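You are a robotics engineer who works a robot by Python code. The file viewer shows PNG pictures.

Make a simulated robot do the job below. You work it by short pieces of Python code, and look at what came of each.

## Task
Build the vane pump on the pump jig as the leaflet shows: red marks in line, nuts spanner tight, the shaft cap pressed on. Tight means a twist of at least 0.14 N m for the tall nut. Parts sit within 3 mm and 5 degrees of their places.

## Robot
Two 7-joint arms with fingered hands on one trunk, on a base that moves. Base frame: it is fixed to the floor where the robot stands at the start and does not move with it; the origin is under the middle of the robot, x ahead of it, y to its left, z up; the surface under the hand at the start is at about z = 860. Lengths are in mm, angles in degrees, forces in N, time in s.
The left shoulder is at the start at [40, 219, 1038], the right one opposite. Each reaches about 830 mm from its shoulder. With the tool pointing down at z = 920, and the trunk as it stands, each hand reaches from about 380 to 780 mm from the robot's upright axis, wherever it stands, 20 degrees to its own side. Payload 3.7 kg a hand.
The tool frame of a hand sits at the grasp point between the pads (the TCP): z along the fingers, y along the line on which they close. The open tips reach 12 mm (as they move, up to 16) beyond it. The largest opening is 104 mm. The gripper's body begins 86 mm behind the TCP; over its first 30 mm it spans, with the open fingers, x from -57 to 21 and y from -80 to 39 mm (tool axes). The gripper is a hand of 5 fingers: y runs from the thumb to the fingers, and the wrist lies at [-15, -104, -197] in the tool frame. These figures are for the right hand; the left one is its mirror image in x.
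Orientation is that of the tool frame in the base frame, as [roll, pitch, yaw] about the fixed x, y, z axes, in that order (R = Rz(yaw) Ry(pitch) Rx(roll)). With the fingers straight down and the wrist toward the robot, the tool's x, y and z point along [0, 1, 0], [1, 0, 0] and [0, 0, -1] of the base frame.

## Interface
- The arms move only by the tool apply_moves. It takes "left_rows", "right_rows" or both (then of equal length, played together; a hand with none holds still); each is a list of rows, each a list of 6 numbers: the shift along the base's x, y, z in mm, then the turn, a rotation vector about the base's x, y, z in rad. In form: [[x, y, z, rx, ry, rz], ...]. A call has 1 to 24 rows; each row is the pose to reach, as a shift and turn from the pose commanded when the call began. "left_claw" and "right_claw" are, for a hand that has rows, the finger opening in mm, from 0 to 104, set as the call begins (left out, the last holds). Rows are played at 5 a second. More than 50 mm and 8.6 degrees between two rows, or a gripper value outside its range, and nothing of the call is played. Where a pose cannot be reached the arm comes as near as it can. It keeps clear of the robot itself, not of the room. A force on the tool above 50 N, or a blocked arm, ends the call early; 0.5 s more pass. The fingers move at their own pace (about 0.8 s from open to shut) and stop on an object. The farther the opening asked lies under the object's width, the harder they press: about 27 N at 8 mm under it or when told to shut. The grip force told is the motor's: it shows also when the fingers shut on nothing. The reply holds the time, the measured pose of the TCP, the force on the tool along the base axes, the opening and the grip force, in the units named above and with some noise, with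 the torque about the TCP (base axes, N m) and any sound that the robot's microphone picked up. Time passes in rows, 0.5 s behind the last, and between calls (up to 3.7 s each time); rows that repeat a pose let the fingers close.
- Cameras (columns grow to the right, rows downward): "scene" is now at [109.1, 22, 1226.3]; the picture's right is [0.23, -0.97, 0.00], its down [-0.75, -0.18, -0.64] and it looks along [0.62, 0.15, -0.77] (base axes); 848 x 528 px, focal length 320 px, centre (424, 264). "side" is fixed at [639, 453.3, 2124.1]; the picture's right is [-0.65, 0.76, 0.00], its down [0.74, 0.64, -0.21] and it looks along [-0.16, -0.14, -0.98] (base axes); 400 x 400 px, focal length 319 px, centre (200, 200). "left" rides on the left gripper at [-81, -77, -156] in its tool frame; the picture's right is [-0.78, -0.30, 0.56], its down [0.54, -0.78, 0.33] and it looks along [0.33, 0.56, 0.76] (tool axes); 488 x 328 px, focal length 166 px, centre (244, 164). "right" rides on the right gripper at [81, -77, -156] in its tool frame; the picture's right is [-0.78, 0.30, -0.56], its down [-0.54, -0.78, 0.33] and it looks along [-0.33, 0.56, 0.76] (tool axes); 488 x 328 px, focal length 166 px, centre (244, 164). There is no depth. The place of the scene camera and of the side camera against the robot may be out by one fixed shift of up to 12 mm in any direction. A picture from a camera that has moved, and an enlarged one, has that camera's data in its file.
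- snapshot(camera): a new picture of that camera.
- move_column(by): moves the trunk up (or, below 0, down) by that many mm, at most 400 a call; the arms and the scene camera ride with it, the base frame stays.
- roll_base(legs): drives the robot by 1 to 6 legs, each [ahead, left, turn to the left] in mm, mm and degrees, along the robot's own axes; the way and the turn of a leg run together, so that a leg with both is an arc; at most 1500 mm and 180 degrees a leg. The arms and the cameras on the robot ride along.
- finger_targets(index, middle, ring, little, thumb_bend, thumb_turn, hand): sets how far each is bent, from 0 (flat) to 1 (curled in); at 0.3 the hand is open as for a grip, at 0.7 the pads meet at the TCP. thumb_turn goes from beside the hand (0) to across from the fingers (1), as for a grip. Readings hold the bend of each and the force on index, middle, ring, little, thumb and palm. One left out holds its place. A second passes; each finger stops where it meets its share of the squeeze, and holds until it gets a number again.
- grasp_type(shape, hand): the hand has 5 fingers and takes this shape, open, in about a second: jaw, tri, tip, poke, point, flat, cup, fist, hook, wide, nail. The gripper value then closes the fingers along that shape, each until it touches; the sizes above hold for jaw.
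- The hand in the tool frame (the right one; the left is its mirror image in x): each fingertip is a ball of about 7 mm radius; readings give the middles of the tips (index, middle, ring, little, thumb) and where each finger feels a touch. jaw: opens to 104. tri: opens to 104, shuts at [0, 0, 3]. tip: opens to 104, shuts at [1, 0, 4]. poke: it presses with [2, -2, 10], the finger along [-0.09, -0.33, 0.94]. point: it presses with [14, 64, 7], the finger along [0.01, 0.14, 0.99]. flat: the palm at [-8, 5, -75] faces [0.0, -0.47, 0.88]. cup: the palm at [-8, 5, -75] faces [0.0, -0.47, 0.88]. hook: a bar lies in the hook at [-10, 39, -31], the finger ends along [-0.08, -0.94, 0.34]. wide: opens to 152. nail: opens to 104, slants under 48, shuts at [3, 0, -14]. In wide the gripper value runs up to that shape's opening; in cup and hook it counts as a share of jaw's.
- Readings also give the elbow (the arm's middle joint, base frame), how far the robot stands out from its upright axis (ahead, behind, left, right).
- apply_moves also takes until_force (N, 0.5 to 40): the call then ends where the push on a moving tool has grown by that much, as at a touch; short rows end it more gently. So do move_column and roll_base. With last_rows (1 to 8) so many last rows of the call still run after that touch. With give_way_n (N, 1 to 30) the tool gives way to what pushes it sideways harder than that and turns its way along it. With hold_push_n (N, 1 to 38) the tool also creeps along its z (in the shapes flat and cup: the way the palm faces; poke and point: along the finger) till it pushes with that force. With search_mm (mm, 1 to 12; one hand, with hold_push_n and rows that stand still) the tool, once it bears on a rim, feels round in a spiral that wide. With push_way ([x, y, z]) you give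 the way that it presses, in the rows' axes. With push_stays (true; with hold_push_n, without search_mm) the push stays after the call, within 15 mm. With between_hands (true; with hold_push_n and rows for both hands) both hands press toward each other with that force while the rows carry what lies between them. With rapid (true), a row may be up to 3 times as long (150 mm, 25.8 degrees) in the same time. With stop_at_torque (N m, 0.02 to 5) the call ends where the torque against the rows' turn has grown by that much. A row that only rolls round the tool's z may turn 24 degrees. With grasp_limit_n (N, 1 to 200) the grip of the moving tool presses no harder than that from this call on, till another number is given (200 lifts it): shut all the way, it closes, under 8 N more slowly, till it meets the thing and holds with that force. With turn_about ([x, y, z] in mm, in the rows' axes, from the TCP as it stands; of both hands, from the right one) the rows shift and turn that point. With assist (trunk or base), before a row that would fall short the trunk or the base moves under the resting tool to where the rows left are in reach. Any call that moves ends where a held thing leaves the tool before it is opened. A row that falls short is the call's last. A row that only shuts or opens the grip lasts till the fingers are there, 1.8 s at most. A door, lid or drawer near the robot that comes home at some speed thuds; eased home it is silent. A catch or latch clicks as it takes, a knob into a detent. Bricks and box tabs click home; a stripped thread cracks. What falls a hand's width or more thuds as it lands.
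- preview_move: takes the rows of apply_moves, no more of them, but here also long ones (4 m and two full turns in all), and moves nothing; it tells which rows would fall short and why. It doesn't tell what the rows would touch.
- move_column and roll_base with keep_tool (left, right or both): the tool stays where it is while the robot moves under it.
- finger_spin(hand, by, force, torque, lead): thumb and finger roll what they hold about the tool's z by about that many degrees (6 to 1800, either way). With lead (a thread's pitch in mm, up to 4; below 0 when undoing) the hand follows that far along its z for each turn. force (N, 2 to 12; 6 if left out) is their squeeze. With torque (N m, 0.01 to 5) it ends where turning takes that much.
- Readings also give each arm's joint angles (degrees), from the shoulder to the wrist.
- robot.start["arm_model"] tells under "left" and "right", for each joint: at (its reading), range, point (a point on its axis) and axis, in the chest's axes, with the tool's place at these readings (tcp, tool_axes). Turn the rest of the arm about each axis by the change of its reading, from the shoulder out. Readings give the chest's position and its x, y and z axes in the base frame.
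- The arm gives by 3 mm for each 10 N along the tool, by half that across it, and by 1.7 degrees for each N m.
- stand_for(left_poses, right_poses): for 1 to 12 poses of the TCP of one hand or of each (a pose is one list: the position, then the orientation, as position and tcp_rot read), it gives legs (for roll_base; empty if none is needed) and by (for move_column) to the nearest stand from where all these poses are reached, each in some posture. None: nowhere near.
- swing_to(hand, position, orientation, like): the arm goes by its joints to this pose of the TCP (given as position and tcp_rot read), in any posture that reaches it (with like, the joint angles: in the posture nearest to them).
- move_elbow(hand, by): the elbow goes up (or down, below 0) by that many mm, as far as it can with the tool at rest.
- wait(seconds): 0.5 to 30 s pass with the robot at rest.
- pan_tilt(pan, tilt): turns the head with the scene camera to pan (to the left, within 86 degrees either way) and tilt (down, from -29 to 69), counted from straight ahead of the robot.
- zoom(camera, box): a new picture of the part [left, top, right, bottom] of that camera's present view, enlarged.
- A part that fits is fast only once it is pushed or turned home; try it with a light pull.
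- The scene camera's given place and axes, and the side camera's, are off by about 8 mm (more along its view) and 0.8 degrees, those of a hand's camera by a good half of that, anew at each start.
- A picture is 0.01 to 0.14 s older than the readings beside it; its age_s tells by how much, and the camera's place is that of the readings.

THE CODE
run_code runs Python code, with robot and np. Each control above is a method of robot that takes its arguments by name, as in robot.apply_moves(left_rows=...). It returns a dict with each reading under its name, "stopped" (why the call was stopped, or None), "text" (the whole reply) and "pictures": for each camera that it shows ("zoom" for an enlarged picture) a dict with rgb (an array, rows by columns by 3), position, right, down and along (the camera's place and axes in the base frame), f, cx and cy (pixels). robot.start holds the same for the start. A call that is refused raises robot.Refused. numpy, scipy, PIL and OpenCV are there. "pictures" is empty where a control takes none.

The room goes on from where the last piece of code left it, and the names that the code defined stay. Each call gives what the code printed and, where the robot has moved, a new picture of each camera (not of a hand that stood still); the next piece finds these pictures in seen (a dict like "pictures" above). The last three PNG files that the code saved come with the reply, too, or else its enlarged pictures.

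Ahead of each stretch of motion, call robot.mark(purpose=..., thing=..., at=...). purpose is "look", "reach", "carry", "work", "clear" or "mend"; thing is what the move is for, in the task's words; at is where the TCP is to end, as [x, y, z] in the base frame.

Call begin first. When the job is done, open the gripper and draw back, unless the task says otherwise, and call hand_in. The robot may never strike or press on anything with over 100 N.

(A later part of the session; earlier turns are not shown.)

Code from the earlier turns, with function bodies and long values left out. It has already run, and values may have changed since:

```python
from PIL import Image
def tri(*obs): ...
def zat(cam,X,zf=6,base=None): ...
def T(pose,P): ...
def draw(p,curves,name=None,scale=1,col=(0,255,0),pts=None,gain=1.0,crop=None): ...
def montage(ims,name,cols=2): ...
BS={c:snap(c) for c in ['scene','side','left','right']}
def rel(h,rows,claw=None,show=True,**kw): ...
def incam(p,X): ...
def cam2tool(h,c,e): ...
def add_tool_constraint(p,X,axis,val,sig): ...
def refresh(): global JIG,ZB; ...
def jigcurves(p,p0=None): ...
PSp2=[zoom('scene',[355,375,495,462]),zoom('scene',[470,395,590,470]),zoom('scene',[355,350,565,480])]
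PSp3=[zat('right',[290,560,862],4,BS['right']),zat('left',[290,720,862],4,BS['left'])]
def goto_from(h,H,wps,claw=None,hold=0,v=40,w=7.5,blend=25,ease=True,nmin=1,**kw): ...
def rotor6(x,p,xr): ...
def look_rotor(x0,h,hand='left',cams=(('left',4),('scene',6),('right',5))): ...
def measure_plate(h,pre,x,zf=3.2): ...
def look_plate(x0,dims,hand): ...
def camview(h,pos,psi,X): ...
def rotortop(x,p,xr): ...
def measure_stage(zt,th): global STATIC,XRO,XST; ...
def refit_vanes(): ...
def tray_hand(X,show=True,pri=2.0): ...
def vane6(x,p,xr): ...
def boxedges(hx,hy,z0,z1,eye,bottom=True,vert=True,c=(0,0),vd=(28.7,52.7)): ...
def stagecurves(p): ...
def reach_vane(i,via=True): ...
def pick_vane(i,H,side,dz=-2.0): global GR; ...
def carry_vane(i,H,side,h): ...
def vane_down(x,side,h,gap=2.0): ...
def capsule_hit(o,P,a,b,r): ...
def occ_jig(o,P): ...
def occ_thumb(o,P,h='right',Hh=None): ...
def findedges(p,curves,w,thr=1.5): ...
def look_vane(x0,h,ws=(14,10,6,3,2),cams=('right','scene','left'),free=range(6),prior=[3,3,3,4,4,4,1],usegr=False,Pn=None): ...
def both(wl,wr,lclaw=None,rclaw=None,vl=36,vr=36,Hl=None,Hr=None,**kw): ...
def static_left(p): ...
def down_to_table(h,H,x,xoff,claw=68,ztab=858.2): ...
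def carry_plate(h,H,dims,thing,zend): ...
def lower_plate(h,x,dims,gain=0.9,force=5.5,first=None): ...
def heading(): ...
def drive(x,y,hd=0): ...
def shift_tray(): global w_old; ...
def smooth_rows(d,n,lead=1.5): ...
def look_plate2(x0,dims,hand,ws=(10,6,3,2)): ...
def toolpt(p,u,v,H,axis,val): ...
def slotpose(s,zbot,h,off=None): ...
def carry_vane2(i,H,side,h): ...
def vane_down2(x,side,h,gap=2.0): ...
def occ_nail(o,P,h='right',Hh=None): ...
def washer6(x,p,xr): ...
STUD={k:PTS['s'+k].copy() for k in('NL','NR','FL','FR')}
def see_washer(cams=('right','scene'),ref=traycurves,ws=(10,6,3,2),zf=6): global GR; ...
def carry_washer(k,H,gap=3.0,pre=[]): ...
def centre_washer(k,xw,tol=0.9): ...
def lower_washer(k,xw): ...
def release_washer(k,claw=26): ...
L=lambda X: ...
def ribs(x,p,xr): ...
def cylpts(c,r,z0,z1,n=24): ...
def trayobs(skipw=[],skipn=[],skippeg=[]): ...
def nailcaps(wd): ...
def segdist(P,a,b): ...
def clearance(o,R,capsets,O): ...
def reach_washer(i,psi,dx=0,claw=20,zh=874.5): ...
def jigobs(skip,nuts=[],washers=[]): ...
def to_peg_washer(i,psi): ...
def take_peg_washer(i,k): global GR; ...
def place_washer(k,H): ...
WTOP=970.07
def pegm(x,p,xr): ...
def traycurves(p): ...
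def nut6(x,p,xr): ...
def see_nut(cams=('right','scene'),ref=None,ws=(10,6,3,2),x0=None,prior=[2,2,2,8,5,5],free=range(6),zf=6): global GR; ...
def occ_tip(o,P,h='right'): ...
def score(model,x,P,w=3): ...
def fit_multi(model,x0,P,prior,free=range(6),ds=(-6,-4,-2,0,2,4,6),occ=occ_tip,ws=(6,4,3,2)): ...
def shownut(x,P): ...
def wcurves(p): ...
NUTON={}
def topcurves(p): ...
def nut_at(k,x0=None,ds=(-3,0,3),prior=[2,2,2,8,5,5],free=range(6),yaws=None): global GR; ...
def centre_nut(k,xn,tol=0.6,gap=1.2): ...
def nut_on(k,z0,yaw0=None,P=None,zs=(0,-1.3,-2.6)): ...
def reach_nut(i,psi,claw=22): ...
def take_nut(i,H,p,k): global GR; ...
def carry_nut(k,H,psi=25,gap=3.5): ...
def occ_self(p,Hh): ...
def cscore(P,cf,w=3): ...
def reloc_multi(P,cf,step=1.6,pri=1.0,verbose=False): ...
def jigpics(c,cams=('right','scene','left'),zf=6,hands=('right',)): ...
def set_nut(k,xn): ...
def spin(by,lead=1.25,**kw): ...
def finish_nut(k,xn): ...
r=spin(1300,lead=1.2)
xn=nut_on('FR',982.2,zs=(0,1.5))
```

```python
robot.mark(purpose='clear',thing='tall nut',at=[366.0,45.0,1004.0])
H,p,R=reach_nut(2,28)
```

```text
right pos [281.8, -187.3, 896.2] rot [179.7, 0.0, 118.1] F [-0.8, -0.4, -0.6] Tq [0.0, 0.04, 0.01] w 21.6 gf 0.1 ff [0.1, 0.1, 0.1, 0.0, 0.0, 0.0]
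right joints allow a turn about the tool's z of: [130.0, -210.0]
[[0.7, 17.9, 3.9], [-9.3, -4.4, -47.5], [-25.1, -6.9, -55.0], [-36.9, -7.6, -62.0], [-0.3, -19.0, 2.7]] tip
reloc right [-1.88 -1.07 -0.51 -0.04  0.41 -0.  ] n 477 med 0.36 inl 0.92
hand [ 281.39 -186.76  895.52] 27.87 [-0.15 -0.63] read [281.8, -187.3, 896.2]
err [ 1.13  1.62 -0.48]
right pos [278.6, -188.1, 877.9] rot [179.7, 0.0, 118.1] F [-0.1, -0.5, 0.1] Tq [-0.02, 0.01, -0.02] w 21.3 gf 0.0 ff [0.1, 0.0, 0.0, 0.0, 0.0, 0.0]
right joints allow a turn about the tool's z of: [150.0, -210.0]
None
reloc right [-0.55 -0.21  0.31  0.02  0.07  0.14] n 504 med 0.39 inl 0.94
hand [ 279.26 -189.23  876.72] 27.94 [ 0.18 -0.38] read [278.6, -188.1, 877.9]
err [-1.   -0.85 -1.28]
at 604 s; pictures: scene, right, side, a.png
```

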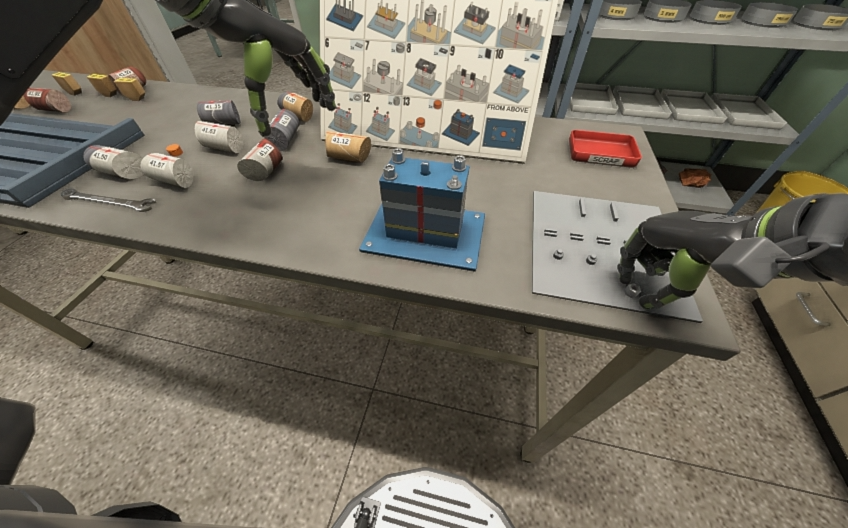

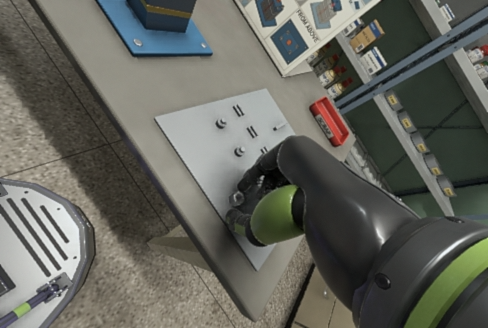

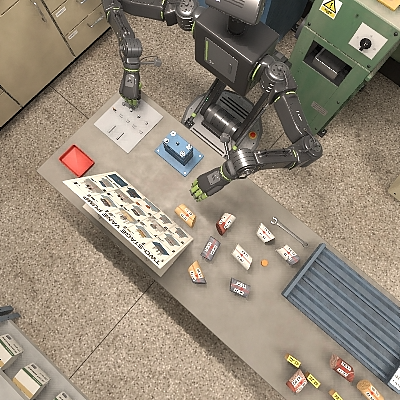

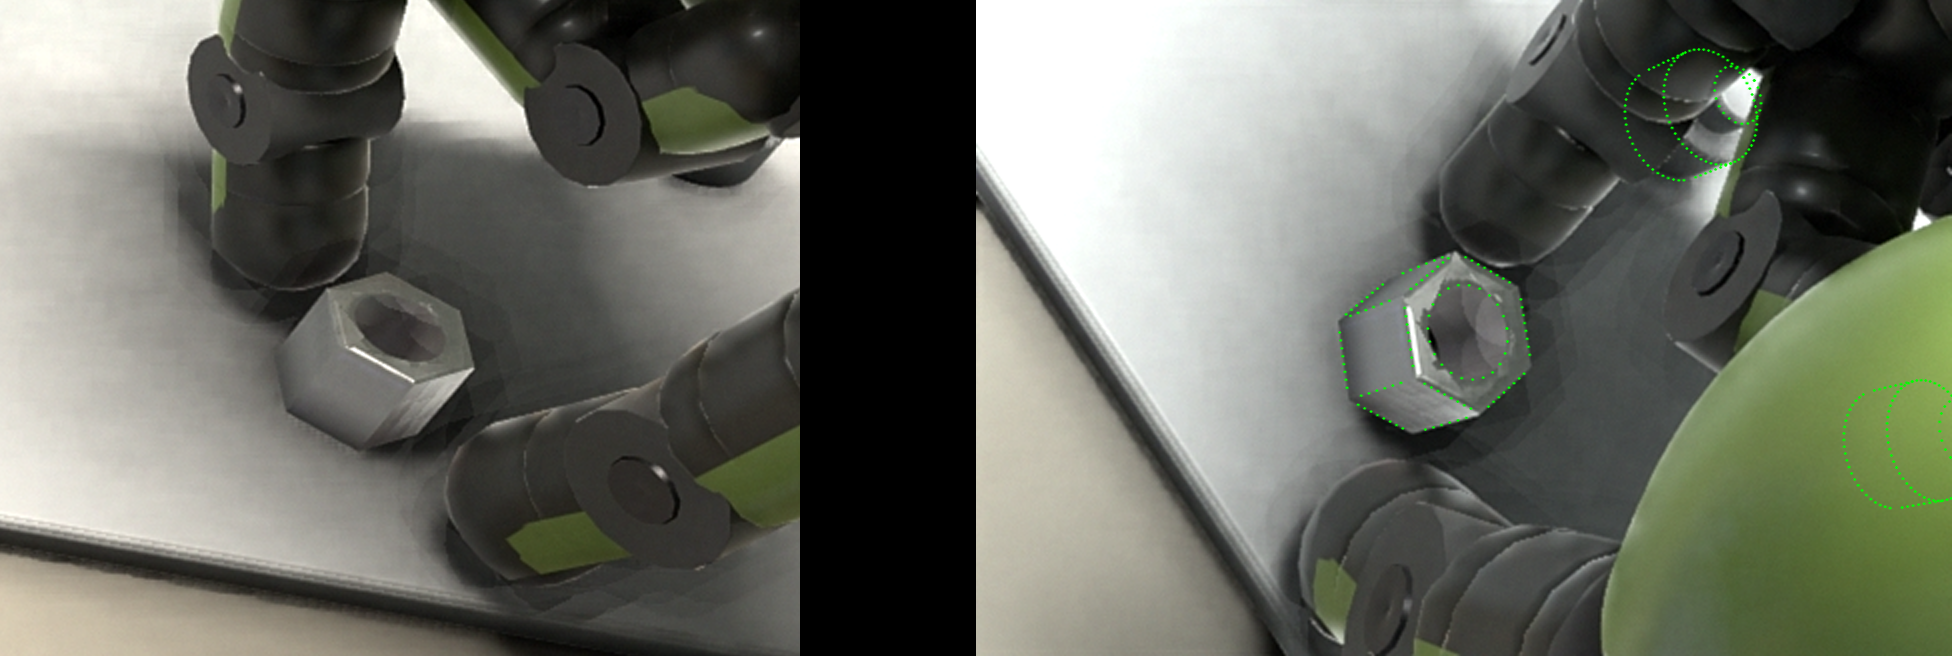

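```python
H=take_nut(2,H,p,'NR')
if H is not None:
    xn,H,P=carry_nut('NR',H,psi=32,gap=3.0)
```

```text
right pos [280.3, -188.2, 877.0] rot [179.7, 0.0, 118.1] F [0.2, -0.9, -0.7] Tq [-0.02, -0.01, 0.01] w 10.1 gf 7.8 ff [7.3, 0.0, 0.1, 0.1, 7.2, 0.0]
right joints allow a turn about the tool's z of: [150.0, -210.0]
[[2.2, 10.1, 4.6], [-9.1, -3.9, -51.2], [-25.0, -6.9, -59.2], [-35.3, -8.0, -66.2], [0.2, -12.8, 2.4]] [[1.0, 5.2, 4.7], None, None, None, [-0.5, -8.3, 3.2]]
right pos [280.8, -188.6, 908.5] rot [179.7, 0.0, 118.1] F [-0.3, 0.1, -0.1] Tq [-0.01, -0.02, -0.01] w 9.4 gf 7.7 ff [7.3, 0.0, 0.0, 0.1, 7.3, 0.1]
right joints allow a turn about the tool's z of: [150.0, -200.0]
[[2.2, 10.1, 4.6], [-8.0, -2.7, -59.5], [-24.6, -4.1, -64.1], [-36.7, -4.9, -70.8], [-0.2, -12.5, 2.7]] [[1.1, 5.5, 4.0], None, None, None, [0.9, -6.6, 3.0]]
58.3 [ 277.3  -189.74  908.98   31.02   -0.      2.31]
in tool [ 0.14 -1.05  1.52] [-0.02  0.04 -1.  ]
right pos [316.1, 53.1, 993.8] rot [177.1, 0.4, 121.6] F [0.1, 0.5, 0.6] Tq [0.0, -0.02, -0.02] w 9.8 gf 8.1 ff [7.6, 0.0, 0.0, 0.0, 7.7, 0.1]
right joints allow a turn about the tool's z of: [120.0, -130.0]
[[1.0, 9.9, 4.1], [-8.0, -2.7, -59.5], [-24.6, -4.1, -64.1], [-36.7, -4.9, -70.8], [1.4, -13.0, 2.1]] [[0.6, 5.4, 4.2], None, None, None, [1.0, -7.0, 2.7]]
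right [418, 417, 417, 413, 409, 381, 342, 335, 224] [-0.29  0.04 -1.07 -0.07 -0.12  0.18]
157.4 [314.2   53.27 993.18  29.84   1.09  -1.09]
156.0 [314.2   53.26 993.17  29.78   1.07  -1.09]
104.3 [313.83  53.25 993.59  29.27   1.38  -2.  ]
hand [315.91  53.29 993.59] in tool [ 0.88 -1.49  0.34] [-0.01  0.02 -1.  ]
bottom offset [-0.43  0.49] over stud top 1.02 over washer 11.06 yaw 29.8 tilt [ 1.09 -1.09]
at 610 s; pictures: scene, right, side, a.png
```

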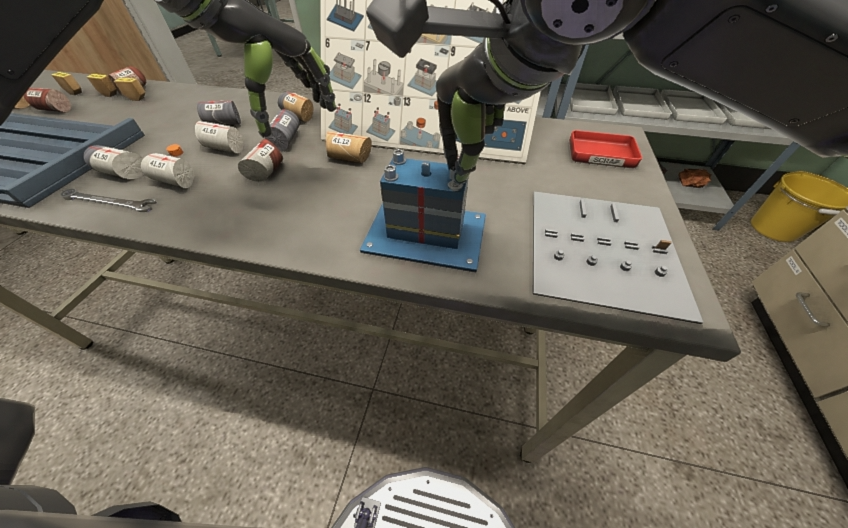

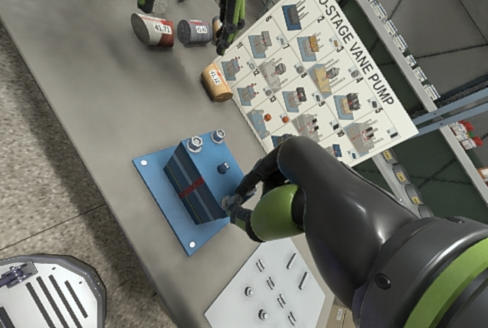

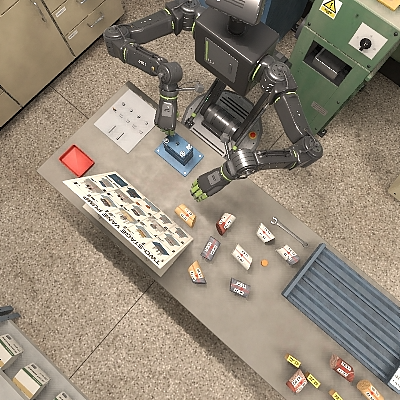

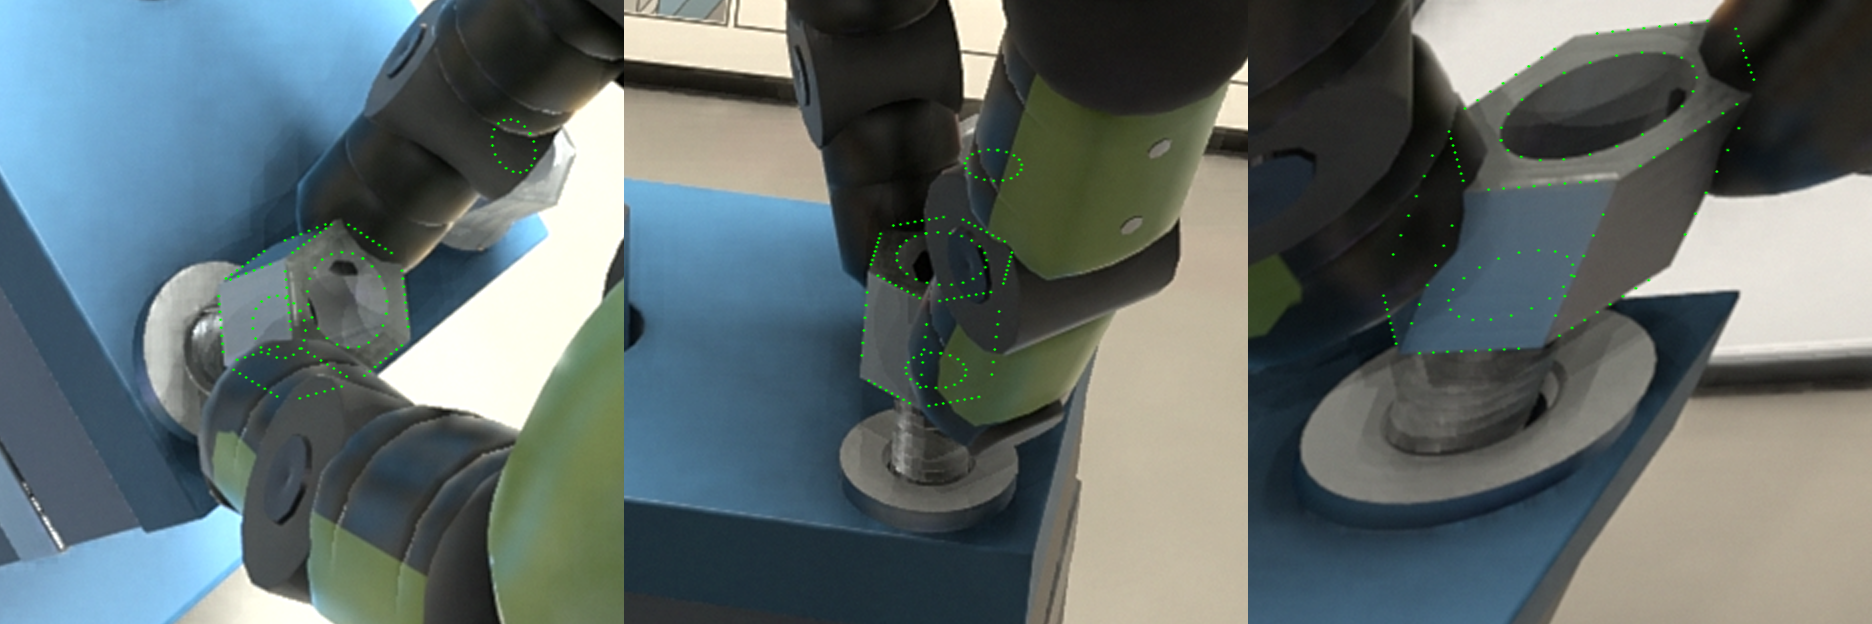

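```python
xn,H,P=set_nut('NR',xn)
```

```text
right pos [316.1, 53.1, 985.6] rot [177.2, 0.4, 121.7] F [-2.5, 0.5, 0.5] Tq [-0.01, 0.02, -0.01] w 9.8 gf 7.6 ff [7.3, 0.0, 0.1, 0.0, 8.0, 0.0]
STOPPED: stopped in row 10 (right hand): the force on the tool changed by as much as was asked; the commanded pose now lies on the row's line, as far along as the tool got
right joints allow a turn about the tool's z of: [120.0, -130.0] | stopped in row 10 (right hand): the force on the tool changed by as much as was asked; the commanded pose now lies on the row's line, as far along as the tool got
[[1.0, 9.9, 4.1], [-8.0, -2.7, -59.5], [-24.6, -4.1, -64.1], [-36.7, -4.9, -70.8], [0.5, -12.9, 2.2]] [[0.7, 4.9, 3.6], None, None, None, [1.7, -8.2, 3.4]]
right [434, 430, 429, 428, 283, 273, 219, 206, 159] [-0.08 -1.99 -0.41  0.   -0.01  0.06]
161.3 [314.73  52.87 986.93  31.78   0.24  -0.05]
hand [316.42  53.16 987.21] in tool [ 0.65 -1.6   0.2 ] [-0.01  0.04 -1.  ]
bottom offset [-0.12 -0.09] over stud top -5.23 over washer 4.81 yaw 31.8 tilt [ 0.24 -0.05]
at 613 s; pictures: scene, right, side, a.png
```

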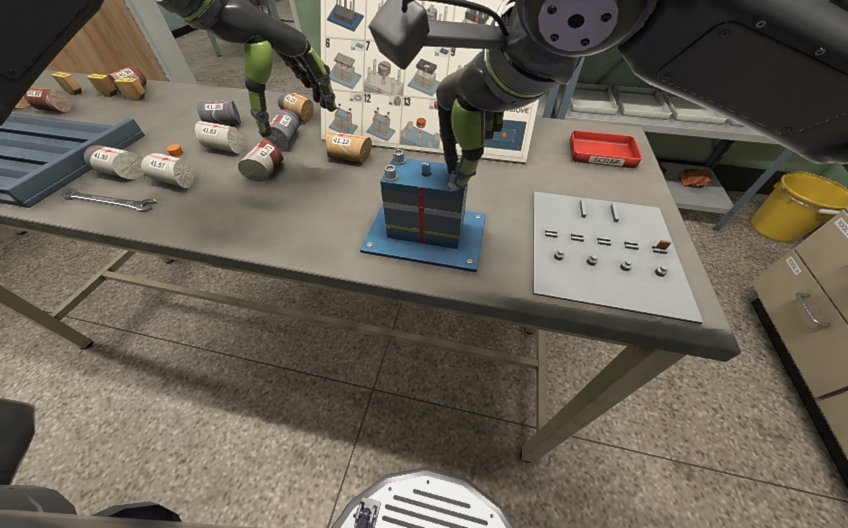

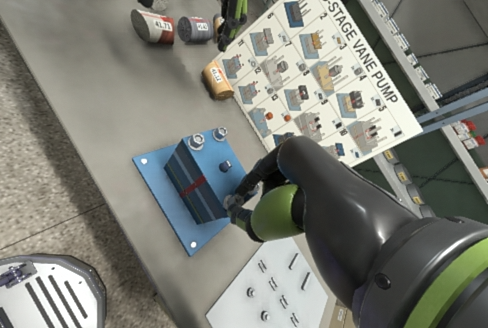

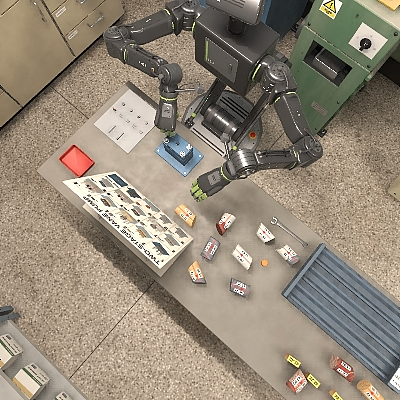

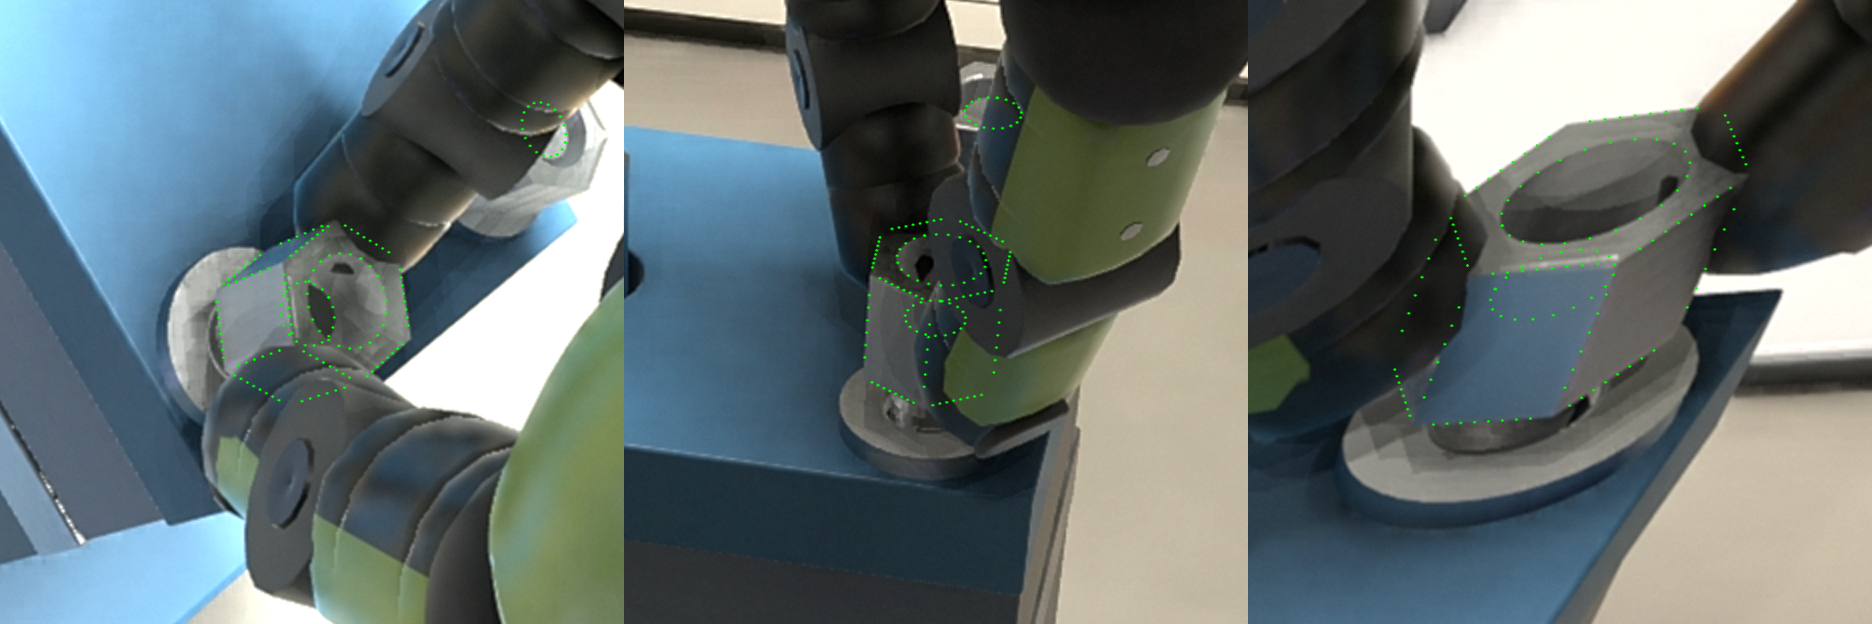

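```python
robot.mark(purpose='work',thing='tall nut',at=[315.6,53.0,983.5])
r=rel('right',[[-0.8,-0.1,-0.2]])
r=spin(1080,lead=1.25);NUTON['NR']=None
xn=nut_on('NR',982.2,zs=(0,1.0));NUTON['NR']=xn.copy()
```

```text
right pos [316.1, 53.1, 985.5] rot [177.2, 0.4, 121.7] F [-1.1, 0.7, 0.7] Tq [0.01, 0.01, -0.01] w 10.3 gf 8.0 ff [7.2, 0.0, 0.1, 0.0, 7.9, 0.0]
right joints allow a turn about the tool's z of: [120.0, -130.0]
right pos [317.8, 52.2, 983.7] rot [177.0, 0.4, 121.7] F [0.3, 0.1, 0.2] Tq [-0.01, -0.01, -0.01] w 17.5 gf 0.1 ff [0.0, 0.0, 0.1, 0.0, 0.0, 0.0]
['fingers rolled: 1082.0', 'strokes: 23'] 45.700000000000045
right [510, 509, 508, 500, 495, 404, 359, 298, 268] [ 0.38 -0.15 -0.38  0.02 -0.1   0.22]
score [201, 198, 195, 195, 193] offset [-0.06 -0.23] over washer 0.0 yaw 12.3 hand [316.71  52.96 983.13]
at 659 s; pictures: scene, right, side, a.png
```

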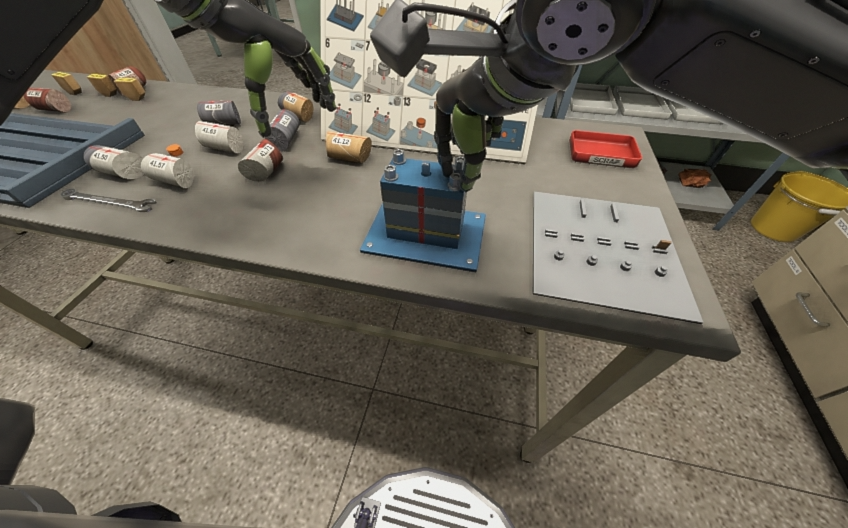

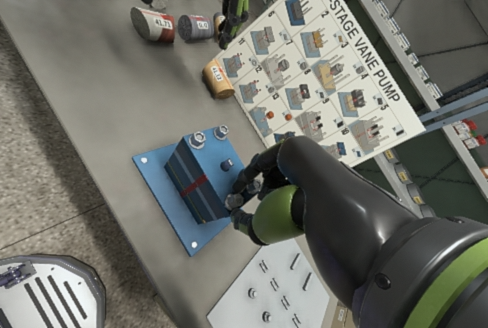

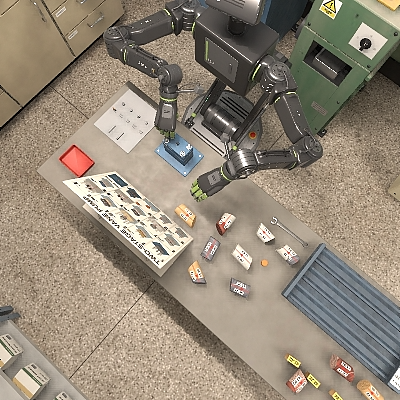

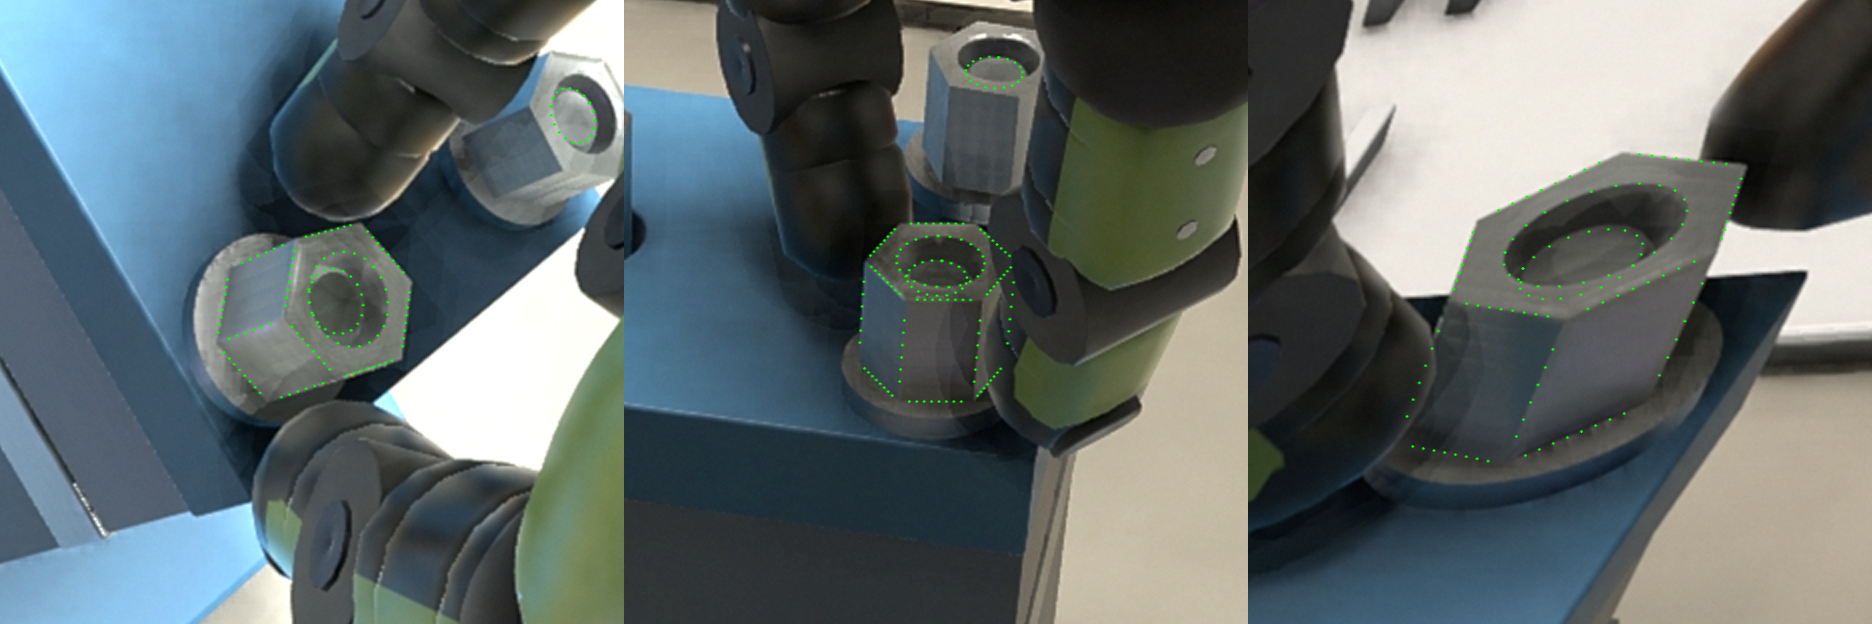

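```python
r=spin(90,lead=0.5)
NUTON['NR']=None
xn=nut_on('NR',982.1,zs=(0,));NUTON['NR']=xn.copy()
```

```text
right pos [317.5, 52.1, 984.0] rot [177.3, 0.4, 121.5] F [0.9, -0.1, 0.7] Tq [0.02, -0.03, -0.03] w 18.7 gf 0.1 ff [0.0, 0.0, 0.0, 0.1, 0.0, 0.0]
STOPPED: it turns too hard, or the strokes slip, at about 0.06 N m
['fingers rolled: 80.0', 'strokes: 3', 'stopped: it turns too hard, or the strokes slip, at about 0.06 N m'] 9.0
right [510, 506, 500, 439, 435, 330, 307, 276, 267] [-0.56 -0.43  0.53 -0.08  0.    0.09]
score [200, 195, 195, 108, 99] offset [-0.04 -0.25] over washer -0.17 yaw 21.5 hand [316.32  52.84 983.41]
at 668 s; pictures: scene, side, a.png
```

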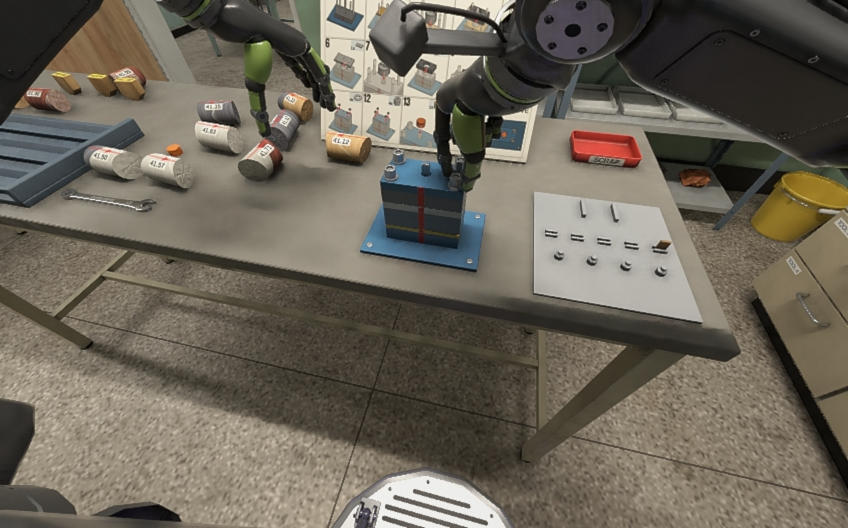

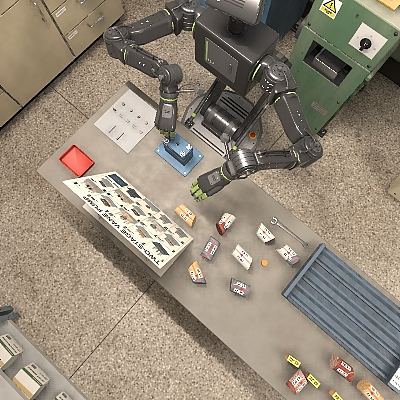

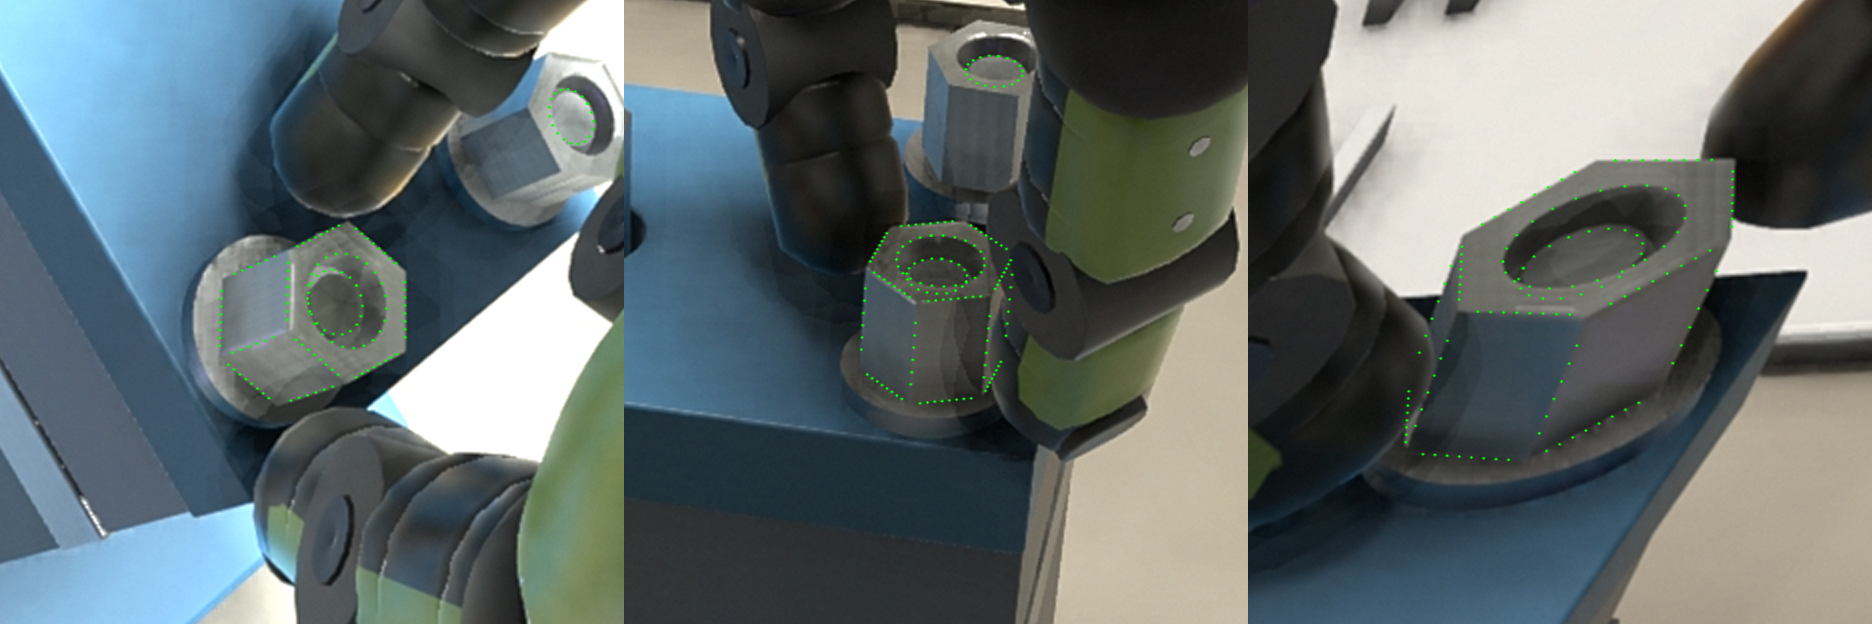

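```python
for n in('PSp','PSp2','PSp3','PC2'):
    v=globals()[n]
    vs=v if isinstance(v,list) else [v]
    print(n,[(p['cam'],np.round(p['position']),round(p['f'])) for p in vs])
s=zat('scene',[288,640,862],6,BS['scene'])
L=[]
for n in('PSp','PSp2','PSp3'):
    v=globals()[n];L+=v if isinstance(v,list) else [v]
montage([draw(p,[],scale=1 if p['cam']=='scene' else 1.6 if p['cam']!='side' else 1.3,gain=1.1) for p in L+[s]],'a.png')
```

```text
PSp [('scene', array([ 109.,   22., 1226.]), 1920), ('side', array([ 639.,  453., 2124.]), 1915), ('left', array([ 285.,  188., 1310.]), 998)]
PSp2 [('scene', array([ 192.,  650., 1226.]), 1938), ('scene', array([ 192.,  650., 1226.]), 2253), ('scene', array([ 192.,  650., 1226.]), 1292)]
PSp3 [('right', array([ 383.,  548., 1216.]), 665), ('left', array([ 368.,  818., 1312.]), 665)]
PC2 [('scene', array([ 192.,  650., 1226.]), 1919), ('left', array([ 368.,  818., 1312.]), 998), ('right', array([ 383.,  548., 1216.]), 998)]
at 668 s; pictures: none, as the robot has not moved
```

```python
ims=[draw(p,[],scale=1 if p['cam']=='scene' else 1.6 if p['cam']!='side' else 1.3,gain=1.1) for p in PSp2+PSp3+[s]]
montage(ims,'sp.png')
```

```text
at 668 s; pictures: sp.png
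```

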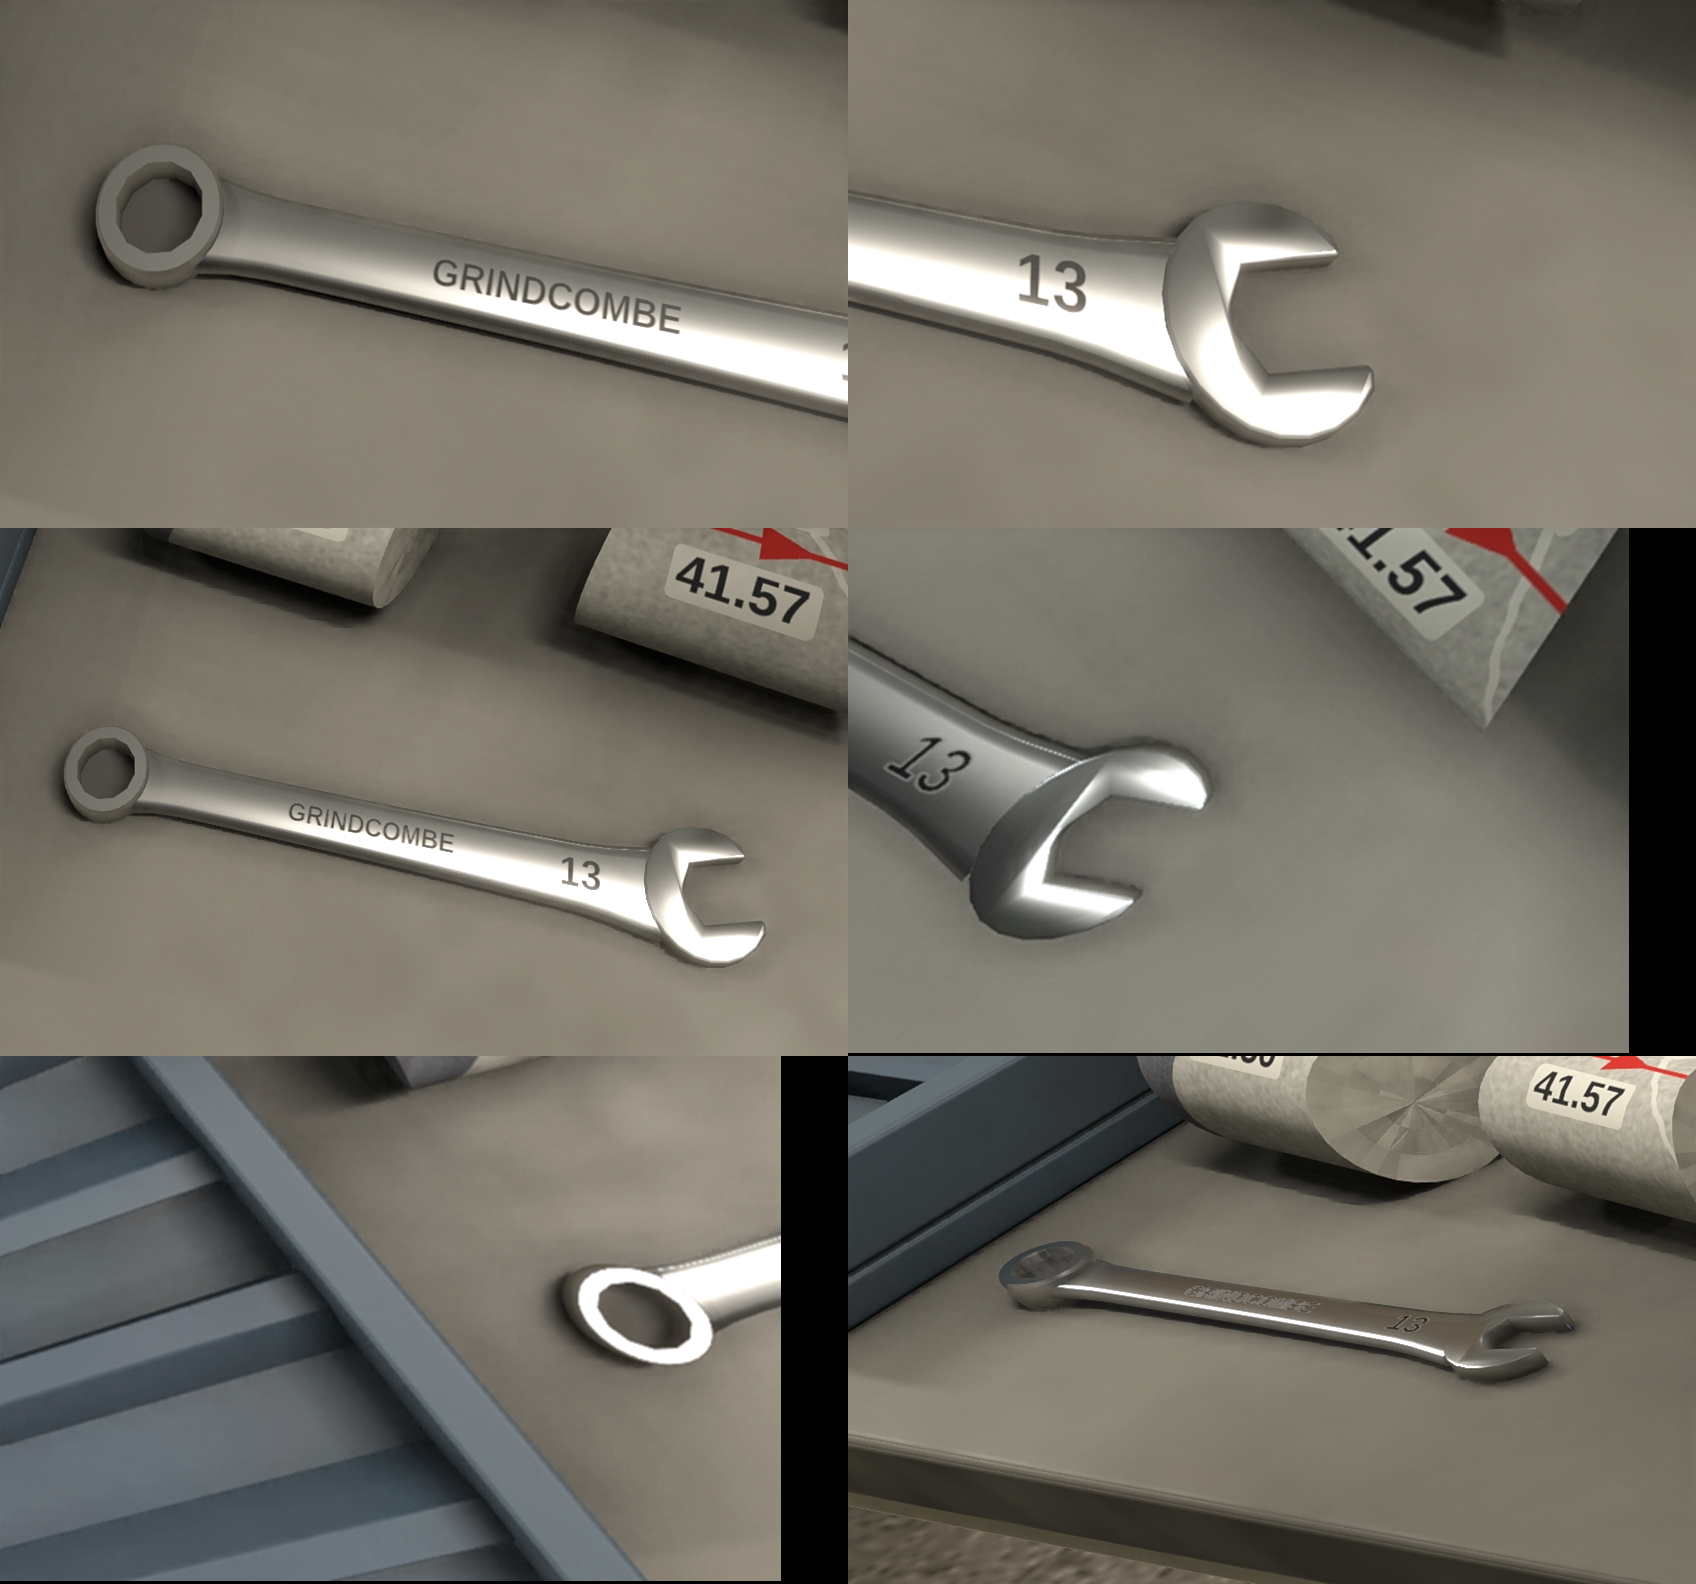

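```python
A,B=PSp2[1],PSp3[0]
pts=dict(utip=((489,253),(222,176)),uthr=((392,263),(162.5,167.5)),lthr=((420,376),(123,220)),ltip=((522,367),(182.5,230)))
SPP={}
for n,(a,b) in pts.items():
    X,e=tri((A,*a),(B,*b));SPP[n]=X;print(n,X,e)
X,e=tri((PSp2[0],159,208),(PSp3[1],645/1.6,(1315-1056)/1.6));print('ring',X,e)
X,e=tri((PSp2[0],159,208),(s,1045-848,1260-1056));print('ring',X,e)
Image.fromarray(draw(A,[],scale=3,gain=1.0,crop=(200,170,560,470))).save('a.png')
Image.fromarray(draw(B,[],scale=5,gain=1.2,crop=(30,100,260,280))).save('b.png')
Image.fromarray(draw(s,[],scale=2.4,gain=1.6,crop=(120,150,760,360))).save('c.png')
```

```text
utip [304.92 555.67 863.84] [0.2, 0.2]
uthr [300.15 569.56 865.75] [0.0, 0.0]
lthr [287.21 565.4  864.32] [0.2, 0.2]
ltip [291.5  551.46 863.56] [0.0, 0.0]
ring [288.32 713.96 869.53] [0.2, 0.2]
ring [289.05 713.68 869.45] [0.6, 0.6]
at 668 s; pictures: a.png, b.png, c.png
```

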